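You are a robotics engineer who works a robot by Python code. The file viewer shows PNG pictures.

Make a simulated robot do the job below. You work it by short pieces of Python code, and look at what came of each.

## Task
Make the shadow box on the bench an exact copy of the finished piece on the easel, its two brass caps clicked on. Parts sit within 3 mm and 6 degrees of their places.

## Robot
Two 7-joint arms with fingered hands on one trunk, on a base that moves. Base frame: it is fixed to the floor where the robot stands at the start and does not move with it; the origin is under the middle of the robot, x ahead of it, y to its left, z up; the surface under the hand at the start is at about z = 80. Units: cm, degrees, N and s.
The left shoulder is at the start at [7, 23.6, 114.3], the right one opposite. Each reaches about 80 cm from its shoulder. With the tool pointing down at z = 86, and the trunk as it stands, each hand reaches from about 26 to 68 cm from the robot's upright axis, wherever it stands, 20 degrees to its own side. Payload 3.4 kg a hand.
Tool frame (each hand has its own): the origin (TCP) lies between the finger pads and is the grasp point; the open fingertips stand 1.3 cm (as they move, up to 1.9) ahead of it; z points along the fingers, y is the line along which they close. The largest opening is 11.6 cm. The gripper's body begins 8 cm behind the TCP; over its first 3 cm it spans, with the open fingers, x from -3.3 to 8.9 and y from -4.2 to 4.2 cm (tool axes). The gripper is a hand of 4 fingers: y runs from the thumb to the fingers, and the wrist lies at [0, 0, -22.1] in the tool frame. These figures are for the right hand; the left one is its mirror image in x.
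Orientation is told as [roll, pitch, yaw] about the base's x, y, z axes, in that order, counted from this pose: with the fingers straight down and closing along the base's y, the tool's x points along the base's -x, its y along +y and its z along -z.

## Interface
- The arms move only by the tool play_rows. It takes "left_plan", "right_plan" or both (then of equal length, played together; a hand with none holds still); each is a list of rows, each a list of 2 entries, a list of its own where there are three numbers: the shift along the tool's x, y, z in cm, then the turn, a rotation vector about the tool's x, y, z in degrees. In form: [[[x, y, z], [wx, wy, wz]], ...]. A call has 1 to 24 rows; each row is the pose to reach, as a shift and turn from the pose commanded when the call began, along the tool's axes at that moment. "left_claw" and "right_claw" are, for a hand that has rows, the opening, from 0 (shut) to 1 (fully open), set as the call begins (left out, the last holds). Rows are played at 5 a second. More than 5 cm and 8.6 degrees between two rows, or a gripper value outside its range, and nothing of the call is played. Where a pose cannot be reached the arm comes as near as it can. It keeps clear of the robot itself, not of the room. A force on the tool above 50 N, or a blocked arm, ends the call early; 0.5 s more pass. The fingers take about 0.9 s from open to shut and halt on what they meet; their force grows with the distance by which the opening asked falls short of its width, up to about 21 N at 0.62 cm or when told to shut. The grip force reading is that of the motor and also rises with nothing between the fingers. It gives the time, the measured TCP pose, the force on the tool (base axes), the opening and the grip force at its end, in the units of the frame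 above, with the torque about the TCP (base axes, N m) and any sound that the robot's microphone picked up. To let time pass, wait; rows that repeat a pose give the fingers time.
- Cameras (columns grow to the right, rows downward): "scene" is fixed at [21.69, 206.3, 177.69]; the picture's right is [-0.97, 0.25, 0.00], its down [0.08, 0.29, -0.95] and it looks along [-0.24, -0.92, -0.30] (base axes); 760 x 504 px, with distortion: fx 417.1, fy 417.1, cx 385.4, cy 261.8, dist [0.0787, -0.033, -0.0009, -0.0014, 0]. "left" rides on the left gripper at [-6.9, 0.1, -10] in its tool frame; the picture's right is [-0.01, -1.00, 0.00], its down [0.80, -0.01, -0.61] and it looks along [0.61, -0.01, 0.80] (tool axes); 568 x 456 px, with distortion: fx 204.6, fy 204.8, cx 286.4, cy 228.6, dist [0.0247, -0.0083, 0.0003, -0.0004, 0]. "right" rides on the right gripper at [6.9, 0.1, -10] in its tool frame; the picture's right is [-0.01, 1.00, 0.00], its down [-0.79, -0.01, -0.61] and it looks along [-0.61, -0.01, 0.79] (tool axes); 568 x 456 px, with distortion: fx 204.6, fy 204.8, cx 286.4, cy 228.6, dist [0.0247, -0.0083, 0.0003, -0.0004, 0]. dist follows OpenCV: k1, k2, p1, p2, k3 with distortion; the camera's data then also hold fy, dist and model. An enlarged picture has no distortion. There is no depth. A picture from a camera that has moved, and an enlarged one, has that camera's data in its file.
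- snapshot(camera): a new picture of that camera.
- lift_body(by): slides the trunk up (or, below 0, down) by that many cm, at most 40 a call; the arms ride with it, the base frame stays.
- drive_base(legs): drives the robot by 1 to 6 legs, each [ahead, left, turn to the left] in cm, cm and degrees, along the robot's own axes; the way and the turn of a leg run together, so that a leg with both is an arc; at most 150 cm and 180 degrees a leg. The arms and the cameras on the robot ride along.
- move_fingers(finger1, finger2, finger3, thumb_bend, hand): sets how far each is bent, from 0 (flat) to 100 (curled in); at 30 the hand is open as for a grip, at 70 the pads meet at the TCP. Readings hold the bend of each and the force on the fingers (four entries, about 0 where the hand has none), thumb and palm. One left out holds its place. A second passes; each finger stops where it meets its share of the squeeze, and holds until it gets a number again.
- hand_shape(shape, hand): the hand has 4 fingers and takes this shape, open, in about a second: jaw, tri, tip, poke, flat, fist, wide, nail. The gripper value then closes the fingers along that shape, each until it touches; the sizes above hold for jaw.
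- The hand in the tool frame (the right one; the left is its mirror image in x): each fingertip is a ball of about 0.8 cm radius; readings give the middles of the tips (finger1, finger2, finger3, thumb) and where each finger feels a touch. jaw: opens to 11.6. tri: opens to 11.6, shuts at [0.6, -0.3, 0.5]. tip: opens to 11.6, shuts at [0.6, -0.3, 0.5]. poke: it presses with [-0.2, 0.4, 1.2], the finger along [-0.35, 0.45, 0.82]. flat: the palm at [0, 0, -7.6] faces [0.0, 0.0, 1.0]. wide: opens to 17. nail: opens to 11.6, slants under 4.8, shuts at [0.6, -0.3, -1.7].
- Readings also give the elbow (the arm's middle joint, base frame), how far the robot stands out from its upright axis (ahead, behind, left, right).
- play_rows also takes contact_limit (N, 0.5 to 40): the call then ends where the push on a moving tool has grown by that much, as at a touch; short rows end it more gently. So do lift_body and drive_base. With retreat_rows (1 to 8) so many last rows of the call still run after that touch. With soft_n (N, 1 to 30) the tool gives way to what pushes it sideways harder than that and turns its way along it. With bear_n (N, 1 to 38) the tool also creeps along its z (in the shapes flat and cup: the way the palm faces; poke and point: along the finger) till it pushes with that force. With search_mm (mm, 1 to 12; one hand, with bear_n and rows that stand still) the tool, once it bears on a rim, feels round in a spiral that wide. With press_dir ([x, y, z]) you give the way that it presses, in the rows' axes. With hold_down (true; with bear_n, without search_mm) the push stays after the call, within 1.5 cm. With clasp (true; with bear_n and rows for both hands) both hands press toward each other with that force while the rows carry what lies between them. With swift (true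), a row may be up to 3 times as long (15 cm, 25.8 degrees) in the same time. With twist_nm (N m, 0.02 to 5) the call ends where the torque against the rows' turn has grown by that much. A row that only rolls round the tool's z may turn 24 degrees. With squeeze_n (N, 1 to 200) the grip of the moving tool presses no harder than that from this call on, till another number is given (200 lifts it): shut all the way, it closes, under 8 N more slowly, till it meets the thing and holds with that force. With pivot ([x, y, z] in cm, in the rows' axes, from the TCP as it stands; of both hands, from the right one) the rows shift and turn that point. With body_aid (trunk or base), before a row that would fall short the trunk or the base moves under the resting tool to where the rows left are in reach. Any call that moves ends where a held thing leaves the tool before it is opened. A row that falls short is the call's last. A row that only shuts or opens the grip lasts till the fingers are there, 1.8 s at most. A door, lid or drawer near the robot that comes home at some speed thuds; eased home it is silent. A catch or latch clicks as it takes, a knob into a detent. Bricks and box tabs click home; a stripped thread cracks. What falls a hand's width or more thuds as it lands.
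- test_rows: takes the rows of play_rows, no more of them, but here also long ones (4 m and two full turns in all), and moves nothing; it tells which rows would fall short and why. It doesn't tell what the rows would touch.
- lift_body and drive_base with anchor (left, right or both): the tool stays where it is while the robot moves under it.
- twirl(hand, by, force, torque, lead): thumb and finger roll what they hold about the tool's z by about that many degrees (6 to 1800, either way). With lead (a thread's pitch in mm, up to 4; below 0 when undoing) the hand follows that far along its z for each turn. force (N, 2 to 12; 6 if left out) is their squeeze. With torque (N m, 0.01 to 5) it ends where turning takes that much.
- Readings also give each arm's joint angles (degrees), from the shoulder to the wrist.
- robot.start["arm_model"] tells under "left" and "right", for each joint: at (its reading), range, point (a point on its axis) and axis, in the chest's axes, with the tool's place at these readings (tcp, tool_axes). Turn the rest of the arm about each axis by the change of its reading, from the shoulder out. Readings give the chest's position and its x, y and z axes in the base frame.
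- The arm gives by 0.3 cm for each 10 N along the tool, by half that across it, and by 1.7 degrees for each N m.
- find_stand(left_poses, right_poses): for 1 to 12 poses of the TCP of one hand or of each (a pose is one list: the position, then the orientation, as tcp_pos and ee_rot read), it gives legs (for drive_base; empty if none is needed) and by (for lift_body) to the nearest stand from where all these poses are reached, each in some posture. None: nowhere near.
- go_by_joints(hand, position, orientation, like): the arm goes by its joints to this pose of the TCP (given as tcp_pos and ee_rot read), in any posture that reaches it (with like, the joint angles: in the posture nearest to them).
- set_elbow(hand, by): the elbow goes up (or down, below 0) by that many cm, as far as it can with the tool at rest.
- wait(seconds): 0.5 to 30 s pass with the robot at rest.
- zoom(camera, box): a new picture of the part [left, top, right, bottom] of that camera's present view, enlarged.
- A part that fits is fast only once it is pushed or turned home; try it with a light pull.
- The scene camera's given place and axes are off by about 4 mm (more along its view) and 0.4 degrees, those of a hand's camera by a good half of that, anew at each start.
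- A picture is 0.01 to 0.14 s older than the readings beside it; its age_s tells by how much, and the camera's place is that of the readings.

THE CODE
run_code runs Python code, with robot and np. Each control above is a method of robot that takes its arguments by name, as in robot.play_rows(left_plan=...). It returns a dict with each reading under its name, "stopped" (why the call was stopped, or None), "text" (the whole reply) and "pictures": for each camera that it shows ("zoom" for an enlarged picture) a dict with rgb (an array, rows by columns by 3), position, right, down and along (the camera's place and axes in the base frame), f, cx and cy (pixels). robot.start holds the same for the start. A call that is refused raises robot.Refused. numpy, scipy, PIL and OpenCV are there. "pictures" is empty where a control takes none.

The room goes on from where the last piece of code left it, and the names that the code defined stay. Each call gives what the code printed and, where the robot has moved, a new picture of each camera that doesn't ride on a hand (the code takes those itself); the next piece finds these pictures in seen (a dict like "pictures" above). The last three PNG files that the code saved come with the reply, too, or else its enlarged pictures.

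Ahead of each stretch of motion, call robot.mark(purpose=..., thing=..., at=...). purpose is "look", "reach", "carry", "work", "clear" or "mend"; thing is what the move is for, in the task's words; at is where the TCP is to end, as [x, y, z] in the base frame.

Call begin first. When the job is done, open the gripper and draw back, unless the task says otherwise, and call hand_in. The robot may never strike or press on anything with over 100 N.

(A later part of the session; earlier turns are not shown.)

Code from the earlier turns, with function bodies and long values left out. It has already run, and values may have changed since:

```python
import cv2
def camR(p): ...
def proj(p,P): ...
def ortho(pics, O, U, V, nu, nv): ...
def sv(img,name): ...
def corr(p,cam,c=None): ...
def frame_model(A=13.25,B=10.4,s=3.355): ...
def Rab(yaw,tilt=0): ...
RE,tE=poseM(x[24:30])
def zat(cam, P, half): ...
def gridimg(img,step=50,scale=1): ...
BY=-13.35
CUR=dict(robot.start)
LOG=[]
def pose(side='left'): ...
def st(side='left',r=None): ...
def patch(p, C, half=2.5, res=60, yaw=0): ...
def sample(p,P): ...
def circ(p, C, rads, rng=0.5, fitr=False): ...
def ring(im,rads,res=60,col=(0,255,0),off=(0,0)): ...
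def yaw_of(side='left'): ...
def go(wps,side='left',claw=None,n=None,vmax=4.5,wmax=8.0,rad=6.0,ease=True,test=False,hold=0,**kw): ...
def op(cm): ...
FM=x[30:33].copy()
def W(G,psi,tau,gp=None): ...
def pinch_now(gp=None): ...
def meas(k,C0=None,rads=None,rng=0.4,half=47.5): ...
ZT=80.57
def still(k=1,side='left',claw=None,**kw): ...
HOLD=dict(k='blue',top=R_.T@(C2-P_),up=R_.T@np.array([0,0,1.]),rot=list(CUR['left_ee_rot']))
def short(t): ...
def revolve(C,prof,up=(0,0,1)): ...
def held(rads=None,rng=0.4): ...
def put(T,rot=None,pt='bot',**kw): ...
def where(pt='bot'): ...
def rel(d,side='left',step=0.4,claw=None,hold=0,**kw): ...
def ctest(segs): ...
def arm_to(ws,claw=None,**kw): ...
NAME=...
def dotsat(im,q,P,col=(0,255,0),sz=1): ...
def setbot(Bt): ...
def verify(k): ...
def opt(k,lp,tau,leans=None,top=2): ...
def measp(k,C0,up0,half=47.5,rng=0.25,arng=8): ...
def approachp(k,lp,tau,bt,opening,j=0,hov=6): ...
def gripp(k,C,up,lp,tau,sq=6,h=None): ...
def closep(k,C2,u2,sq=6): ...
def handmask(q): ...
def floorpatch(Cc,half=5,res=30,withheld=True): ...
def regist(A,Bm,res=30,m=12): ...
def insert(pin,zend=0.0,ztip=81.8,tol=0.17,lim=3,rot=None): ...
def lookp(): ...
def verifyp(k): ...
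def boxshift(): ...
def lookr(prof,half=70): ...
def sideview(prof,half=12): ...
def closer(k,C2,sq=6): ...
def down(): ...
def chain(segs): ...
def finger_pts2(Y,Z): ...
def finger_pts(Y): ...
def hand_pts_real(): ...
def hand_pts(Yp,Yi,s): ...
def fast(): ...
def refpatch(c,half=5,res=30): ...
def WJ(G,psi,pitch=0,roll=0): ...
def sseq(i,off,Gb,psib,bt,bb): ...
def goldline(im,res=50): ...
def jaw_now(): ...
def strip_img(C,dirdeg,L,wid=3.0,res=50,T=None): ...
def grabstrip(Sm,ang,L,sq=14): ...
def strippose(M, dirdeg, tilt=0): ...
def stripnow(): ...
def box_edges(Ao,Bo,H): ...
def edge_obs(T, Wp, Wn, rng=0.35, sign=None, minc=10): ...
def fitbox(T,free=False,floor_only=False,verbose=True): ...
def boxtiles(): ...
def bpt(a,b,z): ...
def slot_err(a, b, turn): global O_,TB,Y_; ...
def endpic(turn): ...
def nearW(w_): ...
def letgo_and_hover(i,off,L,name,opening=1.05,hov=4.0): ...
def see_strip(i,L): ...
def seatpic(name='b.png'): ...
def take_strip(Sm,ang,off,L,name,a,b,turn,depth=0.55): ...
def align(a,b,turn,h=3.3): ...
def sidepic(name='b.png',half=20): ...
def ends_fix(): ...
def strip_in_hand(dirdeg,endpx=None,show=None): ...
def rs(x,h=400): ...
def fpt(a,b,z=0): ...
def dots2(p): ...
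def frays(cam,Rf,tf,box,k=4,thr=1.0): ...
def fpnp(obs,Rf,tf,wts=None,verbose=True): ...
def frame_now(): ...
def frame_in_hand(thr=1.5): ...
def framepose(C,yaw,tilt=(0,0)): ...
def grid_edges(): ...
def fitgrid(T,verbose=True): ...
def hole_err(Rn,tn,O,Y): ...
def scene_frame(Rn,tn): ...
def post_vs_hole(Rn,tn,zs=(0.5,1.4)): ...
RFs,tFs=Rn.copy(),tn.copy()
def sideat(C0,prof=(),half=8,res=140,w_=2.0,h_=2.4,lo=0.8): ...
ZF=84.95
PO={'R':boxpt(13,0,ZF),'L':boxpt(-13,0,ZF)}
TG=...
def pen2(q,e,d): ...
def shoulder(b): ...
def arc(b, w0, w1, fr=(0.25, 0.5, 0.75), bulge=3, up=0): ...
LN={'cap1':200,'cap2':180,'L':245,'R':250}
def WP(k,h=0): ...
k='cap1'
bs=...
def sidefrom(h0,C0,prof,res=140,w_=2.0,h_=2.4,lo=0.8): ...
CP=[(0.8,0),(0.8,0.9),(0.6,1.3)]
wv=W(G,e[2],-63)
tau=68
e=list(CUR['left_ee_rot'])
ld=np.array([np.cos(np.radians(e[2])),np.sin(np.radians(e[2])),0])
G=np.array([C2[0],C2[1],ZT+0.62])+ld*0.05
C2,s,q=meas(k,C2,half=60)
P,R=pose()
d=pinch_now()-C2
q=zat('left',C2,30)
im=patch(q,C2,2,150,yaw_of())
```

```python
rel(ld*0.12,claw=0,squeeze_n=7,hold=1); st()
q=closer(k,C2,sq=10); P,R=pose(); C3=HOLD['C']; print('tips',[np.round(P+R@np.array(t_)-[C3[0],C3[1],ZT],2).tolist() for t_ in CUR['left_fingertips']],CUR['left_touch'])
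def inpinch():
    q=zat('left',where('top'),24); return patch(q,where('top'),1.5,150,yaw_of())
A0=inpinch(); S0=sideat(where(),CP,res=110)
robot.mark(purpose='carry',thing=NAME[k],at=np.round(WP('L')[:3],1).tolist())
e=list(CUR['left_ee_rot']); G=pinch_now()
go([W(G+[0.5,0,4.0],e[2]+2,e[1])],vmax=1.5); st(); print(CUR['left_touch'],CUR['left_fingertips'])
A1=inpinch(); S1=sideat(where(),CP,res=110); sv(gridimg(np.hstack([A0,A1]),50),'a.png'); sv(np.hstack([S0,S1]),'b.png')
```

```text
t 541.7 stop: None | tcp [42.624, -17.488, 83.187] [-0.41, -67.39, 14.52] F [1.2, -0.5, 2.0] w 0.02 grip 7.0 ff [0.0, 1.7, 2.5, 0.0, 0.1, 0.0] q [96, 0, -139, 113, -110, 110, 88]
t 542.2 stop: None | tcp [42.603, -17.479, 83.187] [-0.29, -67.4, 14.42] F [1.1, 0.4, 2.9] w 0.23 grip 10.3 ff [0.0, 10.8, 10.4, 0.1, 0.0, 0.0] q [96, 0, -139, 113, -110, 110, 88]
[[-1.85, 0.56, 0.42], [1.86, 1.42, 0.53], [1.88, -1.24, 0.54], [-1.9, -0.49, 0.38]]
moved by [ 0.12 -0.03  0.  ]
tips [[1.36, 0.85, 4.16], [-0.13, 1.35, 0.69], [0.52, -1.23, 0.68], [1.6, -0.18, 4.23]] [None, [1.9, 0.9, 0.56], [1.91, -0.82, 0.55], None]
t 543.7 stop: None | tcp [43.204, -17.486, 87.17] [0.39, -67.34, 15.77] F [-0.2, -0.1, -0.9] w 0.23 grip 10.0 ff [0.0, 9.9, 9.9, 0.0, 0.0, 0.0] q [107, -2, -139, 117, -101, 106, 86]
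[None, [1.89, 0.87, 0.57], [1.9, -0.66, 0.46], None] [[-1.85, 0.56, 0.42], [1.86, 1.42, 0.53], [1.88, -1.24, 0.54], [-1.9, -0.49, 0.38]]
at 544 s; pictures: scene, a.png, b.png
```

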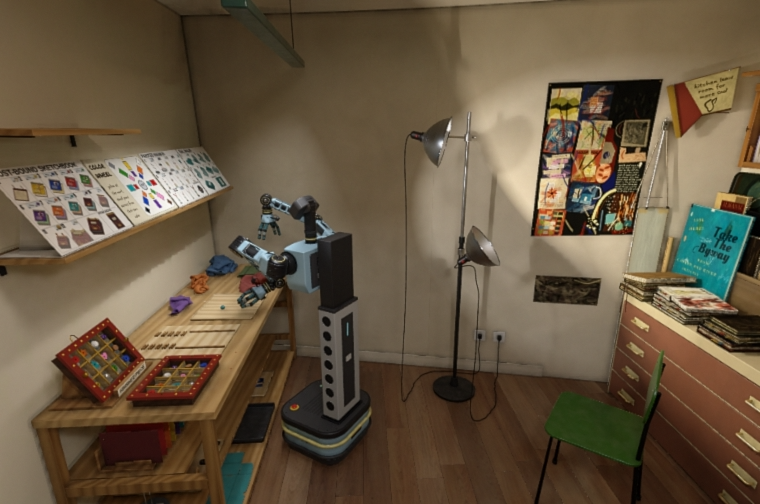

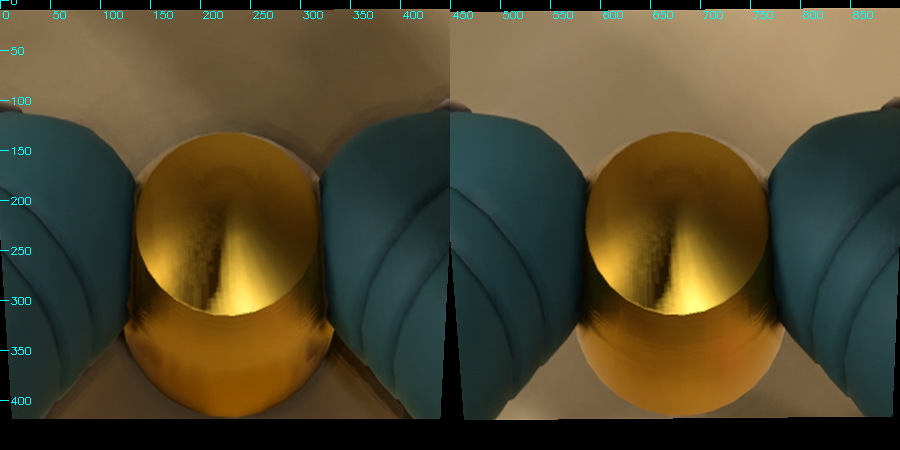

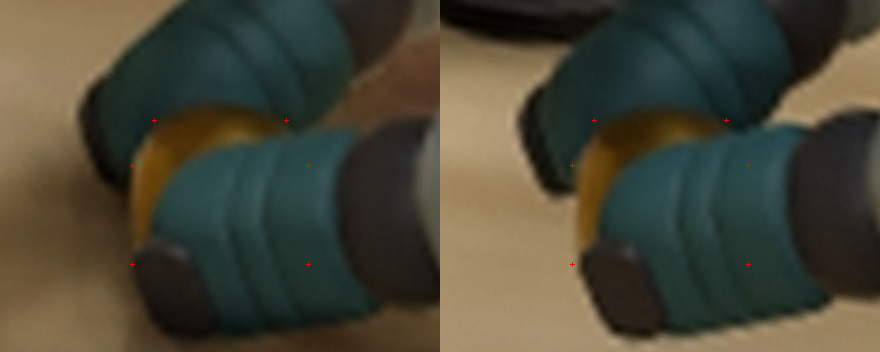

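```python
tau=-HOLD['rot'][1]; print(tau,pinch_now()-where())
e=list(CUR['left_ee_rot']); G=pinch_now(); w0=W(G+[1.5,0.5,4],e[2]+2,-tau+4)
hgt=pinch_now()[2]-where()[2]; TG['L']=PO['L']+[0,0,hgt]
mid=arc(bs,w0,W(TG['L']+[0,0,6.5],LN['L']+180,-tau+4),bulge=-3)
ws=[w0]+mid+[WP('L',6),WP('L',3.5)]
print([np.round(x).astype(int).tolist() for x in ws])
r=arm_to(ws,rad=6,vmax=4.0); st(); print(CUR['left_touch'])
A1=inpinch(); sv(gridimg(np.hstack([A0,A1]),50),'a.png'); sv(robot.snapshot(camera='left')['pictures']['left']['rgb'],'b.png'); h0=zat('scene',PO['L']+[0,0,2.5],16); sv(h0['rgb'],'c.png')
```

```text
67.4 [ 0.1731812  -0.03407095  0.67022978]
[[45, -17, 91, 18, 0, -63], [60, -9, 92, 30, 0, -63], [71, 8, 93, 41, 0, -63], [75, 31, 93, 53, 0, -63], [66, 57, 94, 425, 0, -67], [66, 57, 91, 425, 0, -67]]
t 549.9 stop: None | tcp [65.534, 57.515, 91.381] [0.33, -67.78, 64.88] F [0.0, -0.1, 0.0] w 0.23 grip 10.4 ff [0.0, 9.5, 9.5, 0.0, 0.0, 0.0] q [75, 123, -113, 79, -158, 53, 25]
[None, [1.85, 0.73, 0.58], [1.97, -0.8, 0.42], None]
at 550 s; pictures: scene, a.png, b.png, c.png
```

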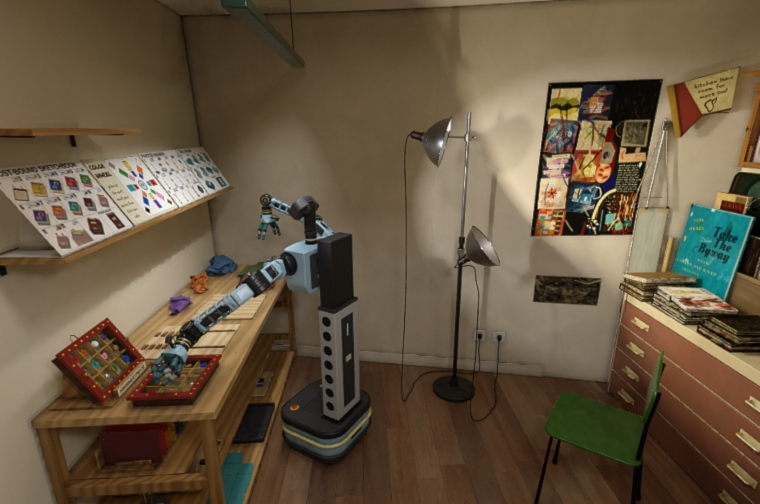

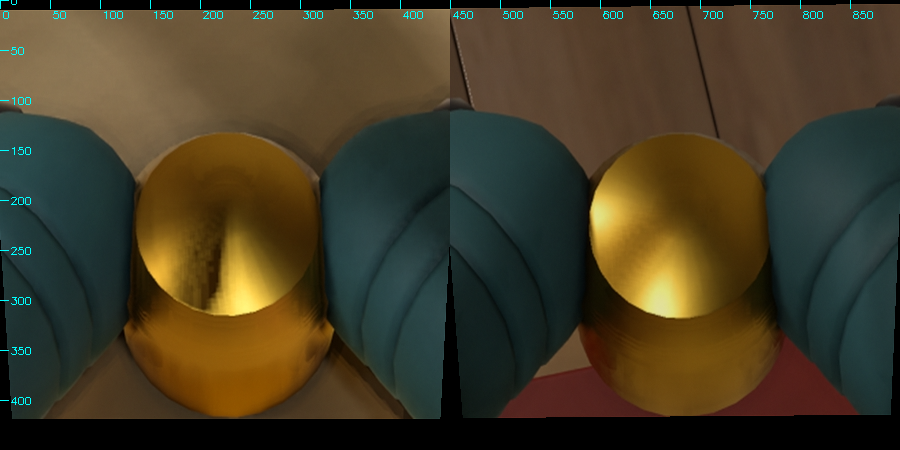

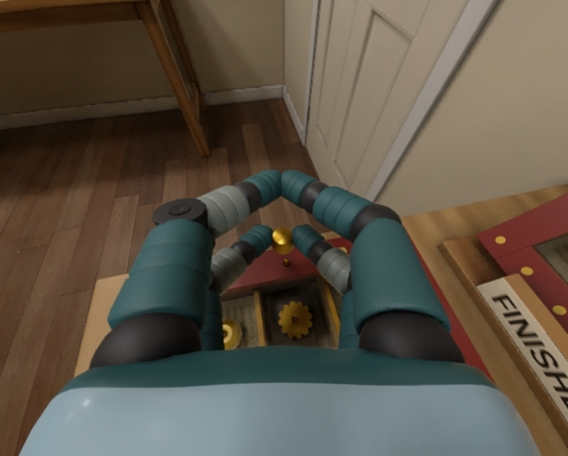

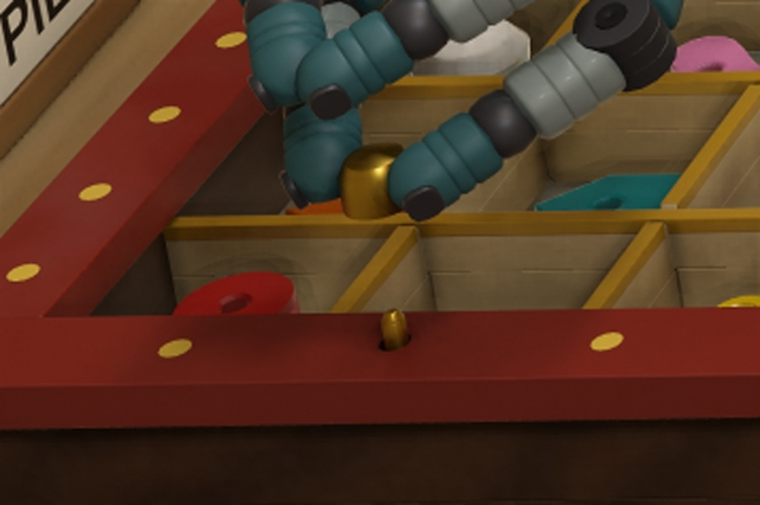

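```python
Ct,dC,s,q=held(); print('cap top',np.round(Ct,2),'shift',np.round(dC,2)); setbot(Ct-[0,0,1.3]); Cb=where()
q=zat('left',[Cb[0],Cb[1],ZF+0.4],24); Hh,sc,rr=circ(q,[Cb[0],Cb[1],ZF],[0.36],0.6,fitr=True); print('hole',np.round(Hh,2),rr,'cap bottom',np.round(Cb,2))
PP=[(0.235,0),(0.235,0.5),(0.11,0.78)]
def mark_post(q,C,z=None):
    im=q['rgb'].copy(); dotsat(im,q,revolve(C,PP)[::2]); return im
im=patch(q,[Cb[0],Cb[1],ZF+0.78],1.2,200,yaw_of()); im2=patch(q,[Cb[0],Cb[1],ZF],1.2,200,yaw_of())
for i_ in(im,im2): cv2.drawMarker(i_,(240,240),(0,255,0),cv2.MARKER_CROSS,20,1)
sv(gridimg(np.hstack([im,im2]),40),'a.png')
S=sideat([Cb[0],Cb[1],ZF],[(0.235,0),(0.235,0.5),(0.11,0.78)]+[(r_,z+Cb[2]-ZF) for r_,z in CP],res=110,w_=2.5,h_=5.8,lo=1); sv(gridimg(S,55),'b.png')
```

```text
cap top [65.32 57.16 90.06] shift [ 0.03 -0.01  0.  ]
hole [65.65 57.15 84.95] 0.9900000000000001 cap bottom [65.32 57.16 88.76]
at 550 s; pictures: a.png, b.png
```

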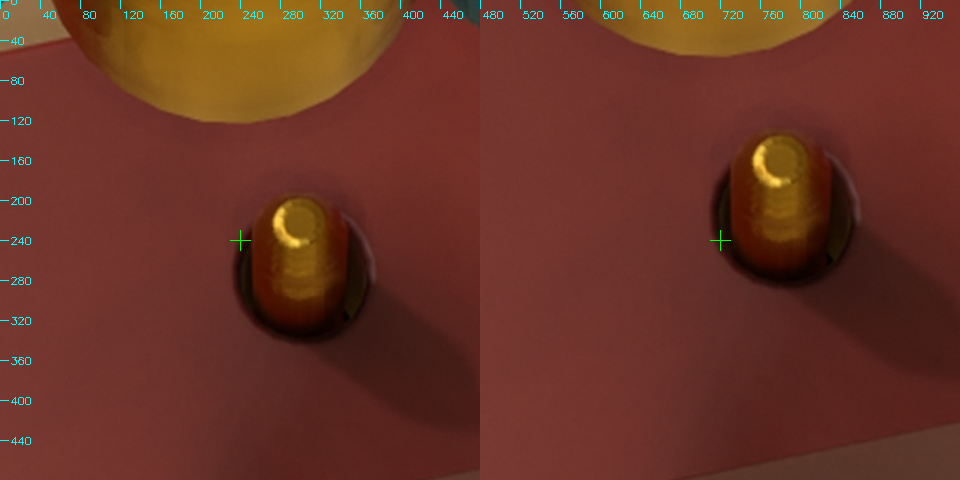

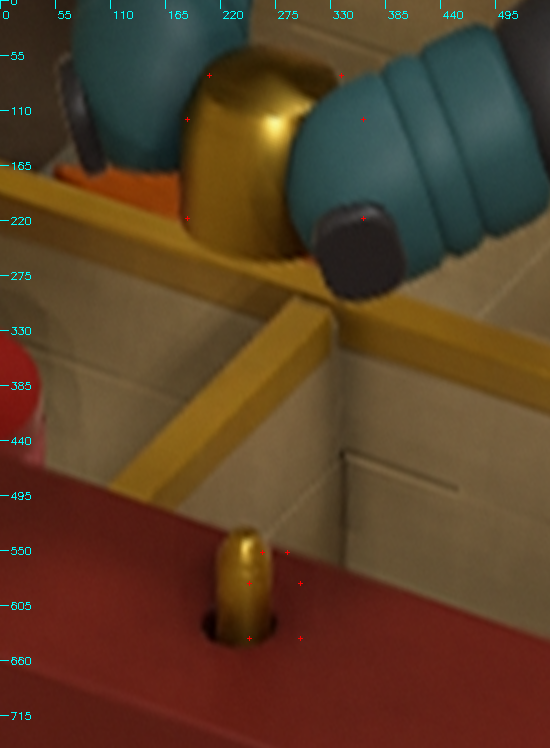

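```python
yw=np.radians(yaw_of()); fw=np.array([np.cos(yw),np.sin(yw),0]); rg=np.array([np.sin(yw),-np.cos(yw),0])
post=np.array([Cb[0],Cb[1],ZF])+0.285*rg+0.09*fw
Rb=Rab(BY)
def rail_edge(post,sg,bs_=(-0.6,-0.3,0,0.3,0.6),half=40):
    # distance along a from the post to the red rail's edge (sg=+1 toward +a)
    q=zat('left',post+Rb[:,0]*sg*1.1,half); ts=np.arange(0.6,2.1,0.005); out=[]
    for b in bs_:
        pr=sample(q,(post+Rb[:,1]*b+ts[:,None]*Rb[:,0]*sg)[None])[0]; y=np.log(pr[:,0]+8); g=np.convolve(np.gradient(y),np.ones(7)/7,'same'); g[:8]=0; g[-8:]=0; out.append(ts[g.argmin()])
    return np.round(out,2),q
ed0,q=rail_edge(post,1); print(ed0,post)
put(post+[0,0,0.8+0.45],rot=[0,HOLD['rot'][1],yaw_of()],vmax=1.2,contact_limit=2.5); st()
Ct,dC,s,q=held(); setbot(Ct-[0,0,1.3]); Cb=where(); print('cap bottom - post',np.round(Cb-post,2),'fw',round((Cb-post)@fw,2),'rg',round((Cb-post)@rg,2),'slip',np.round(dC,2))
ed1,q=rail_edge(post,1); print(ed1)
im=patch(q,post,2.5,90,yaw_of()); cv2.drawMarker(im,(225,225),(0,255,0),cv2.MARKER_CROSS,20,1); sv(gridimg(im,45),'a.png')
S=sideat([Cb[0],Cb[1],ZF],[(0.235,0),(0.235,0.5),(0.11,0.78)]+[(r_,z+Cb[2]-ZF) for r_,z in CP],res=140,w_=2,h_=3.3,lo=0.8); sv(gridimg(S,35),'b.png')
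```

```text
[2.02 2.02 2.02 1.49 1.49] [65.61356697 57.12124389 84.95      ]
t 552.3 stop: None | tcp [65.893, 57.239, 88.86] [0.11, -67.17, 64.48] F [-0.7, 0.1, 0.5] w 0.23 grip 10.7 ff [0.1, 9.5, 9.5, 0.0, 0.0, 0.0] q [73, 119, -118, 76, -158, 50, 32]
cap bottom - post [ 0.04 -0.27  1.29] fw -0.23 rg 0.15 slip [-0.02 -0.02  0.  ]
[1.7  1.69 1.69 1.69 1.69]
at 552 s; pictures: scene, a.png, b.png
```

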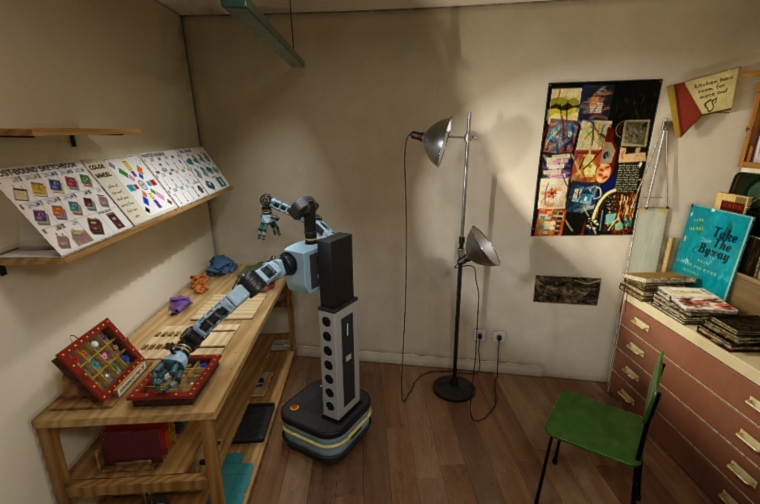

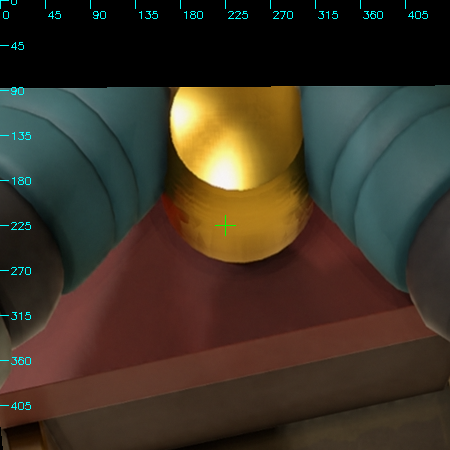

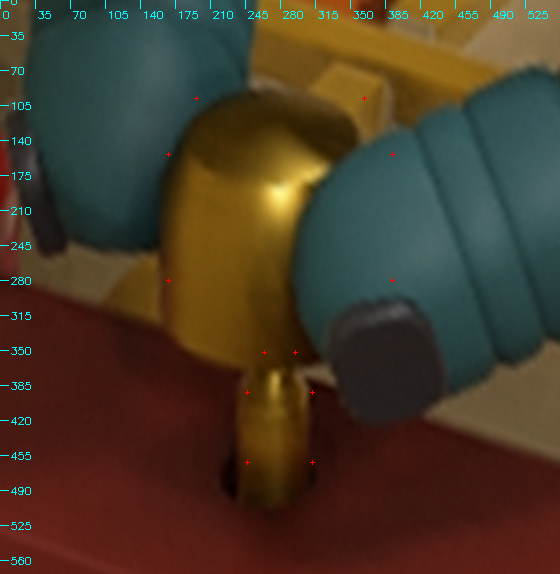

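```python
z0=where()[2]
rel(-0.06*Rb[:,0]-0.03*Rb[:,1]+[0,0,-1.3],step=0.16,contact_limit=3); st(); print(CUR['left_touch'])
Ct,dC,s,q=held(); setbot(Ct-[0,0,1.3]); Cb=where(); print('went down',round(z0-Cb[2],2),'cap bottom - post',np.round(Cb-post,2),'slip',np.round(dC,2))
im=patch(zat('left',post,40),post,2.5,90,yaw_of()); cv2.drawMarker(im,(225,225),(0,255,0),cv2.MARKER_CROSS,20,1); sv(gridimg(im,45),'a.png')
S=sideat(post,[(0.235,0),(0.235,0.5),(0.11,0.78)]+CP,res=140,w_=2,h_=3.3,lo=0.8); sv(gridimg(S,35),'b.png')
```

```text
t 554.9 stop: stopped in row 9 (left hand): the force on the tool changed by as much as was asked; the commanded pose now lies on the row's line, as far along as the tool got | tcp [65.903, 57.439, 87.812] [0.15, -67.27, 64.5] F [-0.7, -1.1, 2.2] w 0.23 grip 10.1 ff [0.0, 10.0, 9.9, 0.0, 0.0, 0.0] q [70, 116, -120, 74, -157, 49, 36]
[None, [1.9, 0.84, 0.5], [1.98, -0.74, 0.44], None]
went down 1.05 cap bottom - post [ 0.07 -0.04  0.25] slip [0.02 0.03 0.  ]
at 555 s; pictures: scene, a.png, b.png
```

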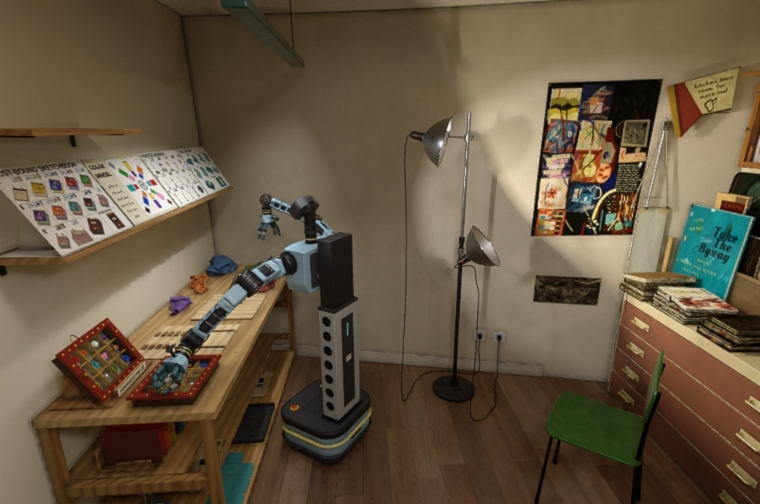

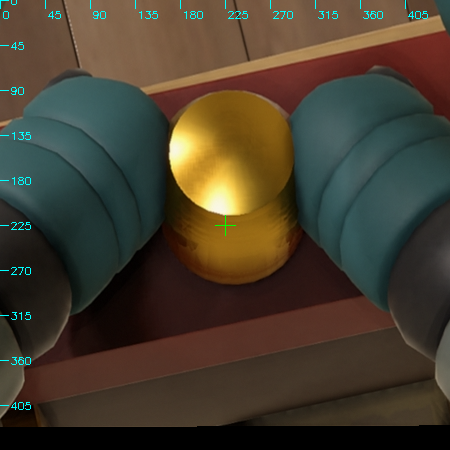

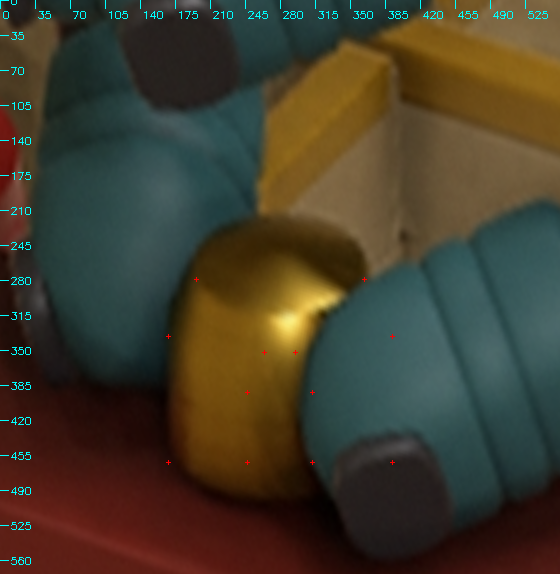

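```python
robot.mark(purpose='work',thing=NAME[k],at=(np.array(CUR['left_tcp_pos'])-[0,0,0.25]).round(1).tolist())
r=rel([0,0,-0.8],step=0.1,contact_limit=14,squeeze_n=14); st(); print(CUR['left_touch'],{kk:v for kk,v in r.items() if 'sound' in kk or 'heard' in kk}); print(r['text'][:400])
Ct,dC,s,q=held(); setbot(Ct-[0,0,1.3]); Cb=where(); print('cap bottom - post',np.round(Cb-post,2),'slip',np.round(dC,2))
S0=S; S=sideat(post,[(0.235,0),(0.235,0.5),(0.11,0.78)]+CP,res=140,w_=2,h_=3.3,lo=0.8); sv(gridimg(np.hstack([S0,S]),35),'b.png')
```

```text
t 557.2 stop: stopped in row 8 (left hand): the force on the tool changed by as much as was asked; the commanded pose now lies on the row's line, as far along as the tool got | tcp [65.886, 57.632, 87.634] [0.11, -67.46, 64.58] F [-1.0, -0.2, 5.9] w 0.22 grip 14.1 ff [0.0, 14.6, 14.4, 0.0, 0.0, 0.0] q [67, 115, -120, 73, -157, 48, 39]
[None, [1.93, 0.81, 0.54], [1.96, -0.82, 0.57], None] {}
t: 557.2
left_tcp_pos: [65.71, 57.61, 87.79]
left_ee_rot: [0.0, -67.4, 64.7]
left_wrist_force: [-1.0, -0.2, 5.9]
left_torque: [-0.04, -0.01, -0.02]
left_width: 0.22
left_finger_force: 14.1
left_shape: tip
left_bend: [71.0, 67.0, 67.0, 71.0]
left_finger forces: [0.0, 14.6, 14.4, 0.0, 0.0, 0.0]
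left_fingertips: [[-1.85, 0.56, 0.42], [1.92, 1.27, 0.48], [1.88, -1.1, 0.51], [-1.92, -0.46, 0.36]]
left_
cap bottom - post [0.07 0.18 0.07] slip [0.02 0.02 0.  ]
at 557 s; pictures: scene, b.png
```

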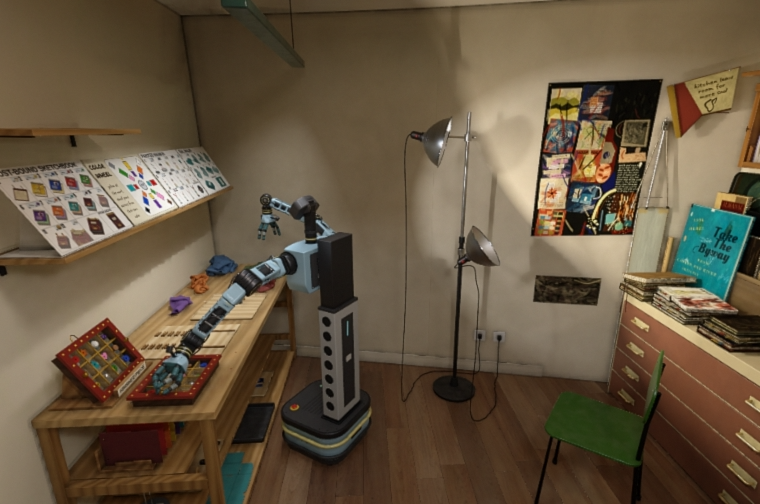

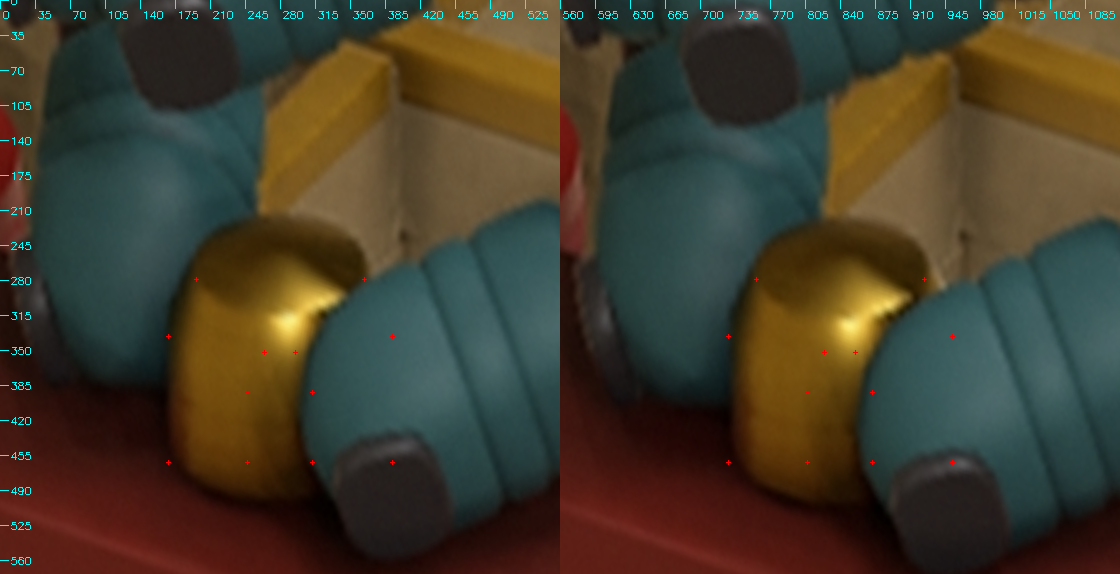

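```python
print(r['text'][400:]); print(sorted({kk for l in LOG for kk in l}))
for l in LOG:
    for kk,v in l.items():
        if any(x in kk for x in('sound','hear','micro','click')): print(l['t'],kk,v)
# the finished piece's caps, with the cap's profile drawn as if seated
ims=[]
for s_ in(-1,1):
    Pc=tE+RE@[13*s_,0,0]; q=zat('scene',Pc,8); up=RE[:,2]; d=Pc-q['position']; rt=np.cross(d,up); rt/=np.linalg.norm(rt)
    im=ortho(q,Pc-rt*2+up*2.5,rt/110,-up/110,440,440).copy(); print('elevation',np.degrees(np.arcsin(-d@up/np.linalg.norm(d))))
    ims.append(im)
sv(gridimg(np.hstack(ims),55),'a.png')
```

```text
touch: [-, [1.93, 0.81, 0.54], [1.96, -0.82, 0.57], -]
left_joint angles: [66.9, 114.7, -119.6, 73.3, -156.6, 48.2, 38.6]
left_elbow: [34.68, 31.93, 116.06]
right_tcp_pos: [26.2, -55.92, 114.5]
right_ee_rot: [0.0, 0.1, -45.1]
right_wrist_force: [-0.2, -0.2, -0.1]
right_torque: [0.01, -0.01, 0.04]
right_width: 11.59
right_finger_force: 0.1
right_shape: jaw
right_bend: [30.0, 30.0, 30.0, 30.0]
right_finger forces: [0.0, 0.0, 0.0, 0.0, 0.0, 0.0]
right_fingertips: [[1.9, 6.65, 0.55], [-1.91, 6.58, 0.52], [-1.89, -6.59, 0.53], [1.91, -6.64, 0.55]]
right_joint angles: [110.3, 26.2, -79.2, 60.8, -82.8, 115.9, 128.1]
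right_elbow: [-0.7, -49.68, 123.24]
left joints allow a turn about the tool's z of: [240.0, -150.0]
trunk travel left (down, up): [-64.3, 29.7]
robot x, y, heading: [1.29, -4.2, -44.9]
stands out: [59.4, 26.3, 91.9, 40.1]
chest position: [1.06, -4.41, 113.66]
chest axes: [[0.7063, -0.7079, -0.0014], [0.7079, 0.7063, -0.0001], [0.0011, -0.0009, 1.0]]
stopped in row 8 (left hand): the force on the tool changed by as much as was asked; the commanded pose now lies on the row's line, as far along as the tool got
['chest axes', 'chest position', "left joints allow a turn about the tool's z of", 'left_bend', 'left_ee_rot', 'left_elbow', 'left_finger forces', 'left_finger_force', 'left_fingertips', 'left_joint angles', 'left_mean force', 'left_shape', 'left_still pressing with', 'left_tcp_pos', 'left_torque', 'left_touch', 'left_width', 'left_wrist_force', 'right_bend', 'right_ee_rot', 'right_elbow', 'right_finger forces', 'right_finger_force', 'right_fingertips', 'right_joint angles', 'right_mean force', 'right_shape', 'right_tcp_pos', 'right_torque', 'right_width', 'right_wrist_force', 'robot x, y, heading', 'stands out', 'stopped', 'stopped in row 2 (left hand)', 'stopped in row 3 (left hand)', 'stopped in row 4 (left hand)', 'stopped in row 5 (left hand)', 'stopped in row 6 (left hand)', 'stopped in row 7 (left hand)', 'stopped in row 8 (left hand)', 'stopped in row 9 (left hand)', 't', 'text', 'trunk travel left (down, up)']
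elevation 42.426007774682745
elevation 37.70760657642391
at 557 s; pictures: a.png
```

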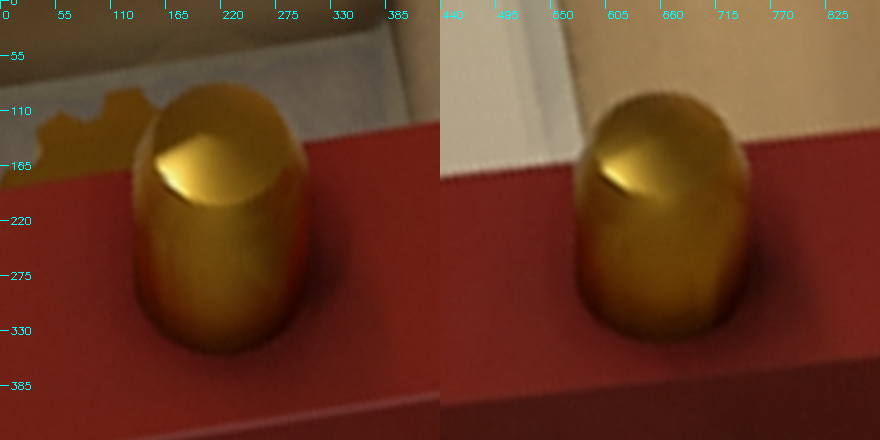

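```python
def snd(r): 
    known=set(kk for l in LOG[:40] for kk in l); return [ln for ln in r['text'].split('\n') if any(x in ln.lower() for x in('sound','hear','click','micro','thud'))]
ctop=post+[0.02,0.05,1.38]; e=list(CUR['left_ee_rot'])
r=still(1,claw=op(2.2)); st(); print(snd(r))
Ct,s,q=meas(k,ctop,half=60); print('cap top',np.round(Ct,2),s)
go([W(Ct+[0,0,1.25],e[2],e[1])],vmax=1.0,contact_limit=5); st()
S0=S; S=sideat(post,[(0.235,0),(0.235,0.5),(0.11,0.78)]+CP,res=140,w_=2,h_=3.3,lo=0.8)
Ct,s,q=meas(k,Ct,half=60); print('cap top',np.round(Ct,2),s,'pinch - top',np.round(pinch_now()-Ct,2))
sv(gridimg(np.hstack([S0,S]),35),'b.png'); sv(ring(patch(q,Ct,3,60,e[2]),[0.6,0.8],60),'a.png')
```

```text
t 558.9 stop: None | tcp [65.908, 57.593, 87.612] [0.18, -67.53, 64.49] F [0.2, -0.2, 1.5] w 2.24 grip 0.0 ff [0.1, 1.2, 1.3, 0.0, 0.0, 0.0] q [67, 115, -120, 74, -157, 48, 39]
['heard: snap']
cap top [65.71 57.29 86.33] 9.528145
t 560.2 stop: None | tcp [65.822, 57.356, 89.458] [-0.01, -67.32, 64.7] F [-0.7, 0.2, -0.8] w 2.2 grip 0.0 ff [0.0, 0.1, 0.0, 0.1, 0.1, 0.1] q [65, 118, -115, 76, -156, 49, 36]
cap top [65.75 57.14 86.33] 8.527764 pinch - top [-0.04 -0.03  1.18]
at 560 s; pictures: scene, b.png, a.png
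```

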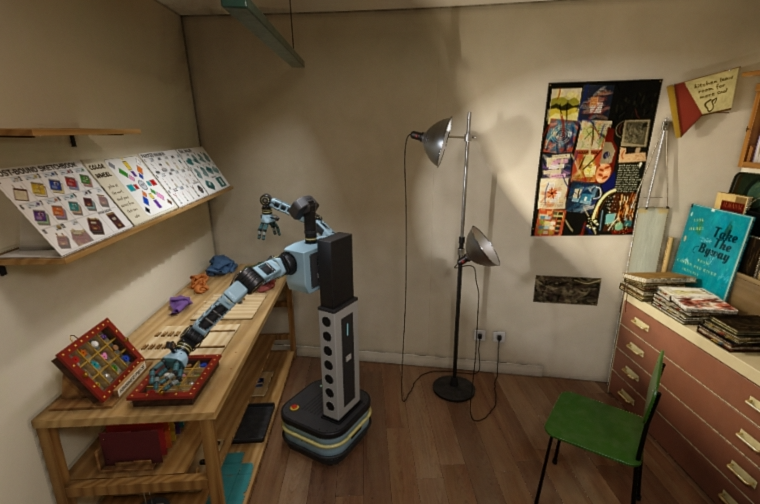

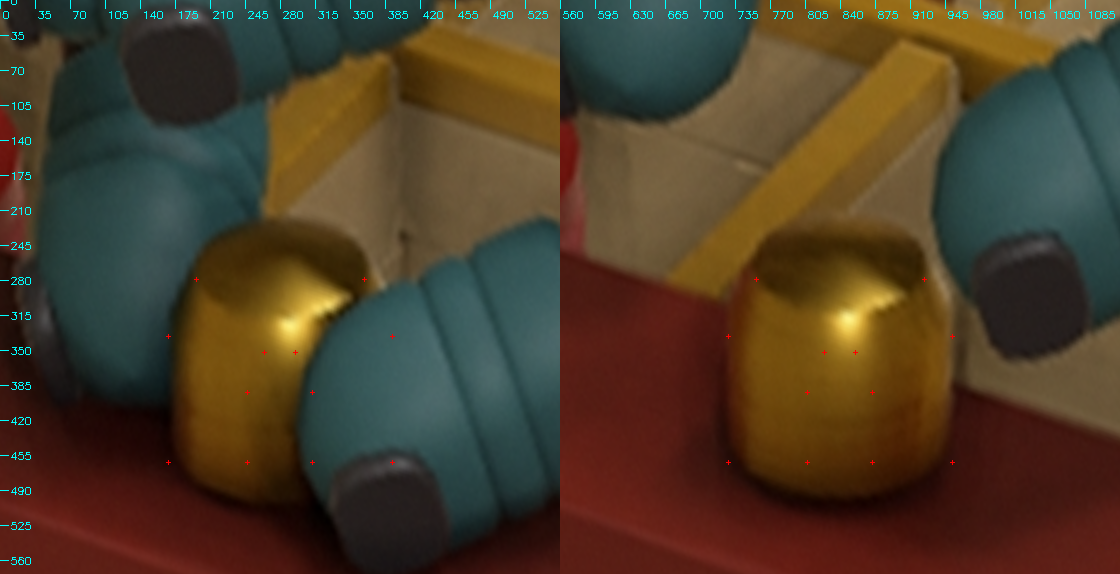

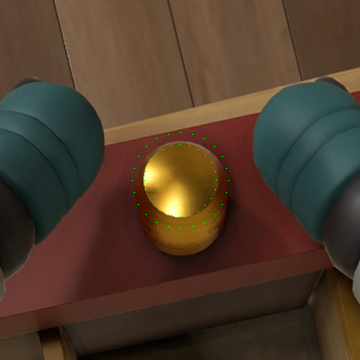

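```python
print([ (l['t'],l.get('heard')) for l in LOG if l.get('heard')])
def scene_pnp(R0,t0,thr=0.8):
    base=robot.snapshot(camera='scene')['pictures']['scene']; uv=proj(corr(base,'scene'),frame_model(*FM)@R0.T+t0)
    ob=frays('scene',R0,t0,[uv[:,0].min()-6,uv[:,1].min()-6,uv[:,0].max()+6,uv[:,1].max()+6],k=6,thr=thr); return ob
def capview(Rf_,tf_,s_,ob,res=140):
    # local shift from the dots of that short rail, then a side view through the hole's axis
    M=frame_model(*FM); Pc=tf_+Rf_@[13*s_,0,0]; q=zat('scene',Pc,8); E=[]
    for i,o,d in ob:
        if abs(M[i][0]-13.1*s_)<0.5:
            X=M[i]@Rf_.T+tf_; d=d/np.linalg.norm(d); E.append(o+d*((X-o)@d)-X)
    print('dots',len(E),np.round(np.array(E)@camR(q).T,2).tolist()); Pc=Pc+np.mean(E,0); up=Rf_[:,2]; d=Pc-q['position']; rt=np.cross(d,up); rt/=np.linalg.norm(rt); el=np.arcsin(-d@up/np.linalg.norm(d))
    im=ortho(q,Pc-rt*1.6+up*2.25,rt/res,-up/res,int(3.2*res),int(3.5*res)).copy(); c=(1.6*res,2.25*res)
    for r_,z in((0.8,0),(0.6,1.2)):
        for t in np.linspace(0,2*np.pi,24,endpoint=False): cv2.circle(im,(int(c[0]+r_*res*np.cos(t)),int(c[1]-z*res+r_*res*np.tan(el)*np.sin(t))),1,(0,255,0),-1)
    return im
obB=scene_pnp(RFs,tFs); obE=scene_pnp(RE,tE)
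sv(gridimg(np.hstack([capview(RFs,tFs,-1,obB),capview(RE,tE,-1,obE)]),35),'a.png')
```

```text
[(558.9, 'snap')]
dots 4 [[0.02, -0.16, 0.06], [0.0, -0.15, 0.05], [-0.04, -0.16, 0.03], [0.06, -0.13, 0.07]]
dots 4 [[0.0, 0.02, -0.0], [-0.01, -0.01, -0.0], [-0.05, -0.05, -0.02], [0.03, 0.05, 0.01]]
at 560 s; pictures: a.png
```

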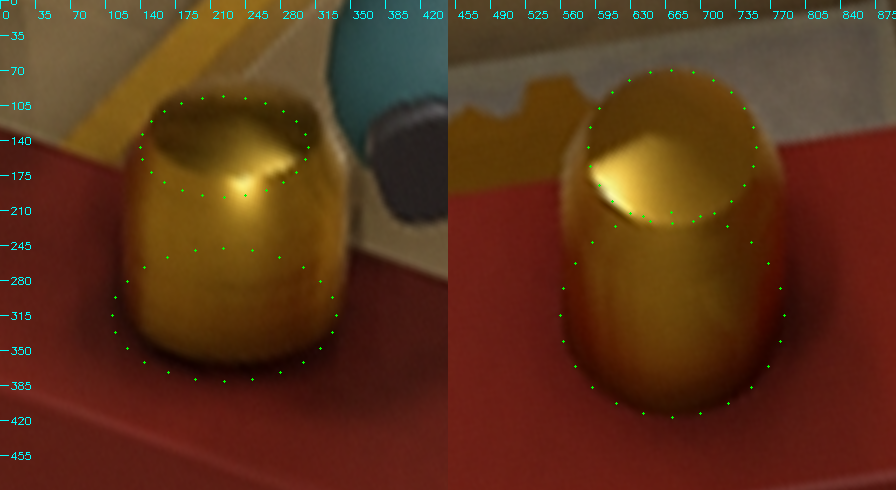

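```python
V0=capview(RFs,tFs,-1,obB)
robot.mark(purpose='work',thing=NAME[k],at=(np.array(CUR['left_tcp_pos'])-[0,0,0.8]).round(1).tolist())
r=still(1,claw=0,squeeze_n=10); st(); print(snd(r),CUR['left_fingertips'])
r=rel([0,0,-1.7],step=0.14,contact_limit=22); st(); print(snd(r),CUR['left_touch'],CUR['left_fingertips'],'pinch over frame',round(pinch_now()[2]-ZF,2))
sv(gridimg(np.hstack([V0,capview(RFs,tFs,-1,obB)]),35),'a.png')
```

```text
dots 4 [[0.02, -0.16, 0.06], [0.0, -0.15, 0.05], [-0.04, -0.16, 0.03], [0.06, -0.13, 0.07]]
t 561.6 stop: None | tcp [65.836, 57.36, 89.462] [-0.03, -67.35, 64.71] F [-0.1, -1.0, 0.3] w 0.02 grip 10.1 ff [0.0, 0.0, 0.1, 0.0, 0.0, 0.0] q [65, 118, -115, 76, -156, 49, 36]
[] [[-1.93, 0.55, 0.52], [1.97, 0.63, 0.39], [1.93, -0.59, 0.5], [-1.86, -0.41, 0.49]]
t 564.8 stop: stopped in row 13 (left hand): the force on the tool changed by as much as was asked; the commanded pose now lies on the row's line, as far along as the tool got | tcp [65.605, 57.351, 88.735] [-0.48, -67.56, 65.36] F [0.4, 0.8, 10.1] w 0.02 grip 9.7 ff [0.0, 0.0, 0.1, 0.0, 0.0, 0.0] q [65, 116, -117, 75, -156, 49, 37]
[] [None, [2.3, 2.18, 1.25], [2.43, -2.17, 1.36], None] [[-1.93, 0.55, 0.52], [1.97, 0.63, 0.39], [1.93, -0.59, 0.5], [-1.88, -0.45, 0.37]] pinch over frame 1.84
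dots 4 [[0.02, -0.16, 0.06], [0.0, -0.15, 0.05], [-0.04, -0.16, 0.03], [0.06, -0.13, 0.07]]
at 565 s; pictures: scene, a.png
```

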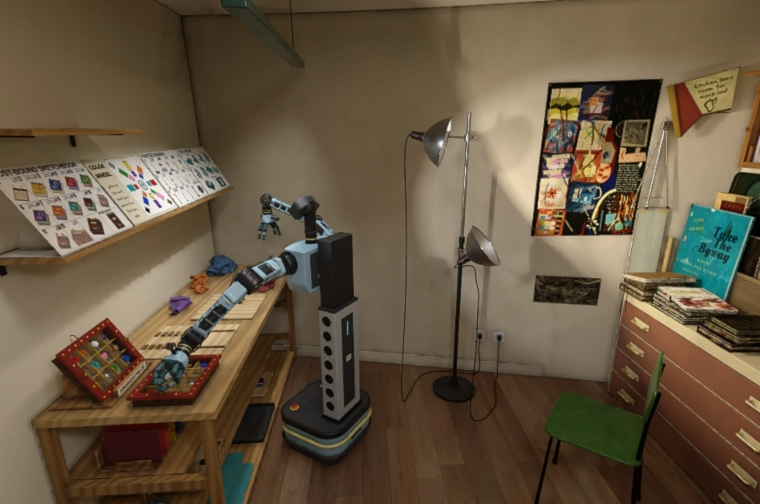

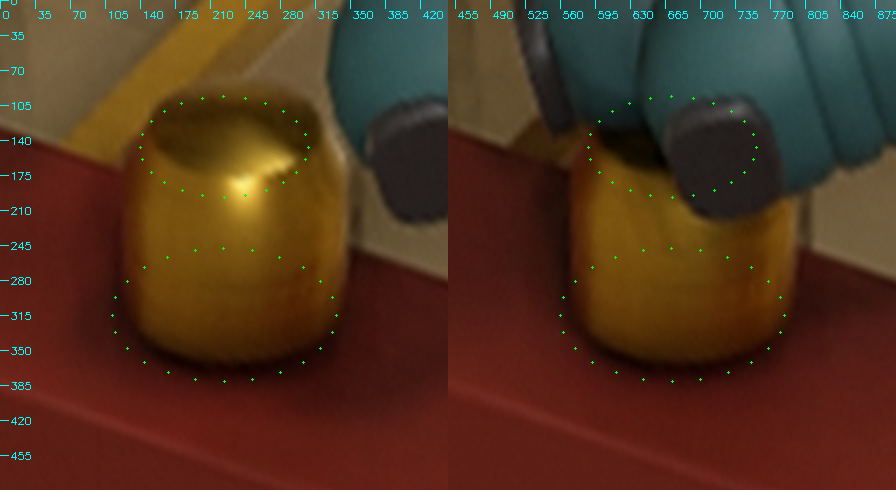

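```python
print([ln for ln in r['text'].split('\n') if 'touch' in ln or 'forces' in ln])
e=list(CUR['left_ee_rot']); e=[0,HOLD['rot'][1],64.7]
r=rel([0,0,0.9],step=0.45); st(); print(snd(r))
Cx=np.array([65.72,57.2,ZF]); 
r=go([W(Cx+[0,0,2.4],e[2],e[1]),W(Cx+[0,0,0.85],e[2],e[1])],claw=op(2.6),vmax=0.5,rad=0.2,contact_limit=3); st(); print(snd(r))
Ct,s,q=meas(k,Cx+[0,0,1.35],half=60); print('cap top',np.round(Ct,2),s,'pinch - top',np.round(pinch_now()-Ct,2))
sv(ring(patch(q,Ct,3,60,e[2]),[0.6,0.8],60),'b.png'); sv(gridimg(np.hstack([V0,capview(RFs,tFs,-1,obB)]),35),'a.png')
```

```text
['left_finger forces: [0.0, 0.0, 0.1, 0.0, 0.0, 0.0]', 'right_finger forces: [0.0, 0.0, 0.0, 0.0, 0.0, 0.0]']
t 565.7 stop: None | tcp [65.767, 57.306, 89.43] [-0.66, -67.33, 65.44] F [-0.3, 1.3, 0.0] w 0.02 grip 10.2 ff [0.0, 0.0, 0.0, 0.0, 0.0, 0.0] q [64, 118, -115, 76, -156, 49, 36]
[]
t 567.1 stop: None | tcp [65.786, 57.568, 87.799] [-0.42, -67.41, 65.05] F [-0.1, -0.1, -0.5] w 2.38 grip 0.1 ff [0.0, 0.1, 0.1, 0.0, 0.0, 0.1] q [65, 115, -119, 74, -156, 48, 39]
[]
cap top [65.62 57.15 86.3 ] 9.227473 pinch - top [ 0.06  0.17 -0.45]
dots 4 [[0.02, -0.16, 0.06], [0.0, -0.15, 0.05], [-0.04, -0.16, 0.03], [0.06, -0.13, 0.07]]
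at 567 s; pictures: scene, b.png, a.png
```

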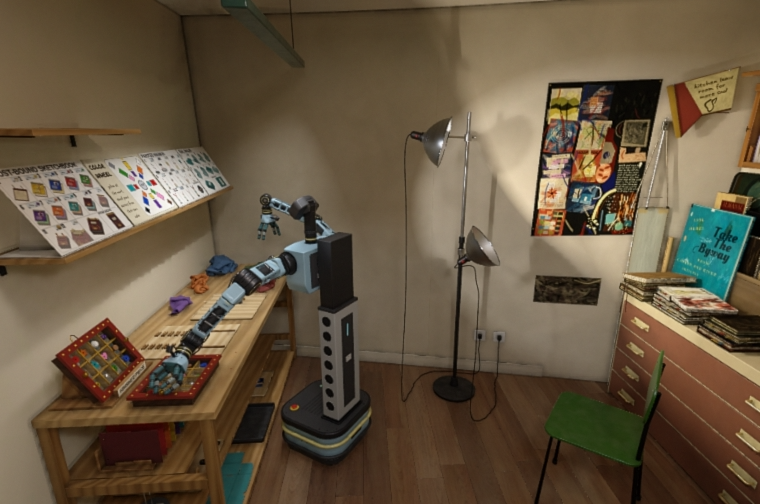

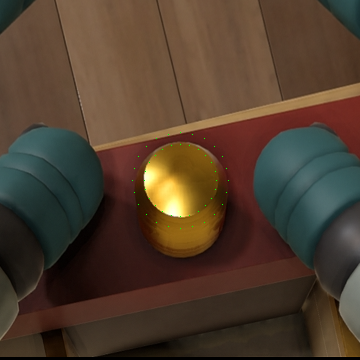

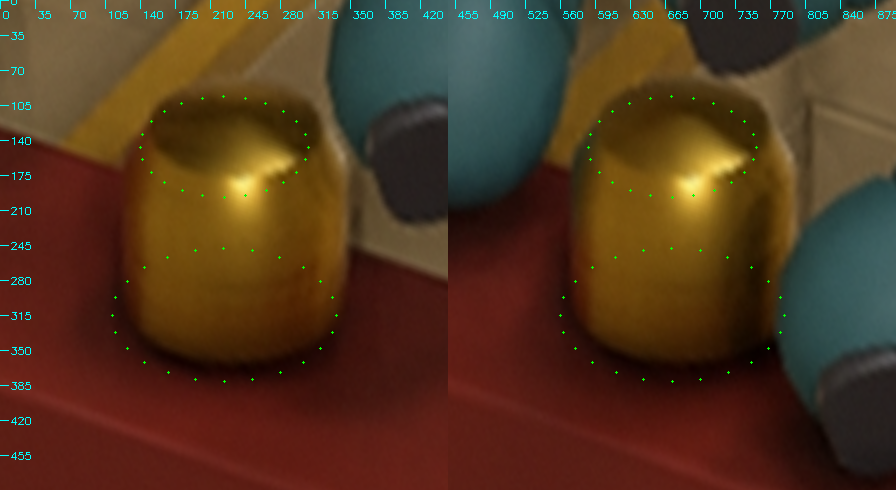

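```python
r=still(1,claw=0,squeeze_n=7); st(); print(snd(r),r.get('left_touch')); F0=np.array(CUR['left_wrist_force']); z0=pinch_now()[2]
r=rel([0,0,0.5],step=0.1,contact_limit=2.0); st(); print(snd(r),'rose',round(pinch_now()[2]-z0,2),'pull',np.round(np.array(CUR['left_wrist_force'])-F0,1))
sv(gridimg(np.hstack([V0,capview(RFs,tFs,-1,obB)]),35),'a.png')
```

```text
t 568.4 stop: None | tcp [65.833, 57.685, 87.792] [-0.24, -67.27, 65.0] F [0.7, 0.7, 0.0] w 0.31 grip 6.6 ff [0.1, 6.7, 6.7, 0.0, 0.0, 0.0] q [65, 115, -119, 74, -156, 48, 39]
[] [None, [1.93, 0.66, 0.27], [1.95, -0.82, 0.29], None]
t 569.6 stop: stopped in row 4 (left hand): the force on the tool changed by as much as was asked; the commanded pose now lies on the row's line, as far along as the tool got | tcp [65.835, 57.68, 87.826] [-0.23, -67.3, 64.98] F [-0.9, 1.8, -1.2] w 0.27 grip 7.1 ff [0.0, 6.9, 6.5, 0.0, 0.0, 0.0] q [65, 115, -119, 74, -156, 48, 39]
[] rose 0.03 pull [-1.6  1.1 -1.2]
dots 4 [[0.02, -0.16, 0.06], [0.0, -0.15, 0.05], [-0.04, -0.16, 0.03], [0.06, -0.13, 0.07]]
at 570 s; pictures: scene, a.png
```

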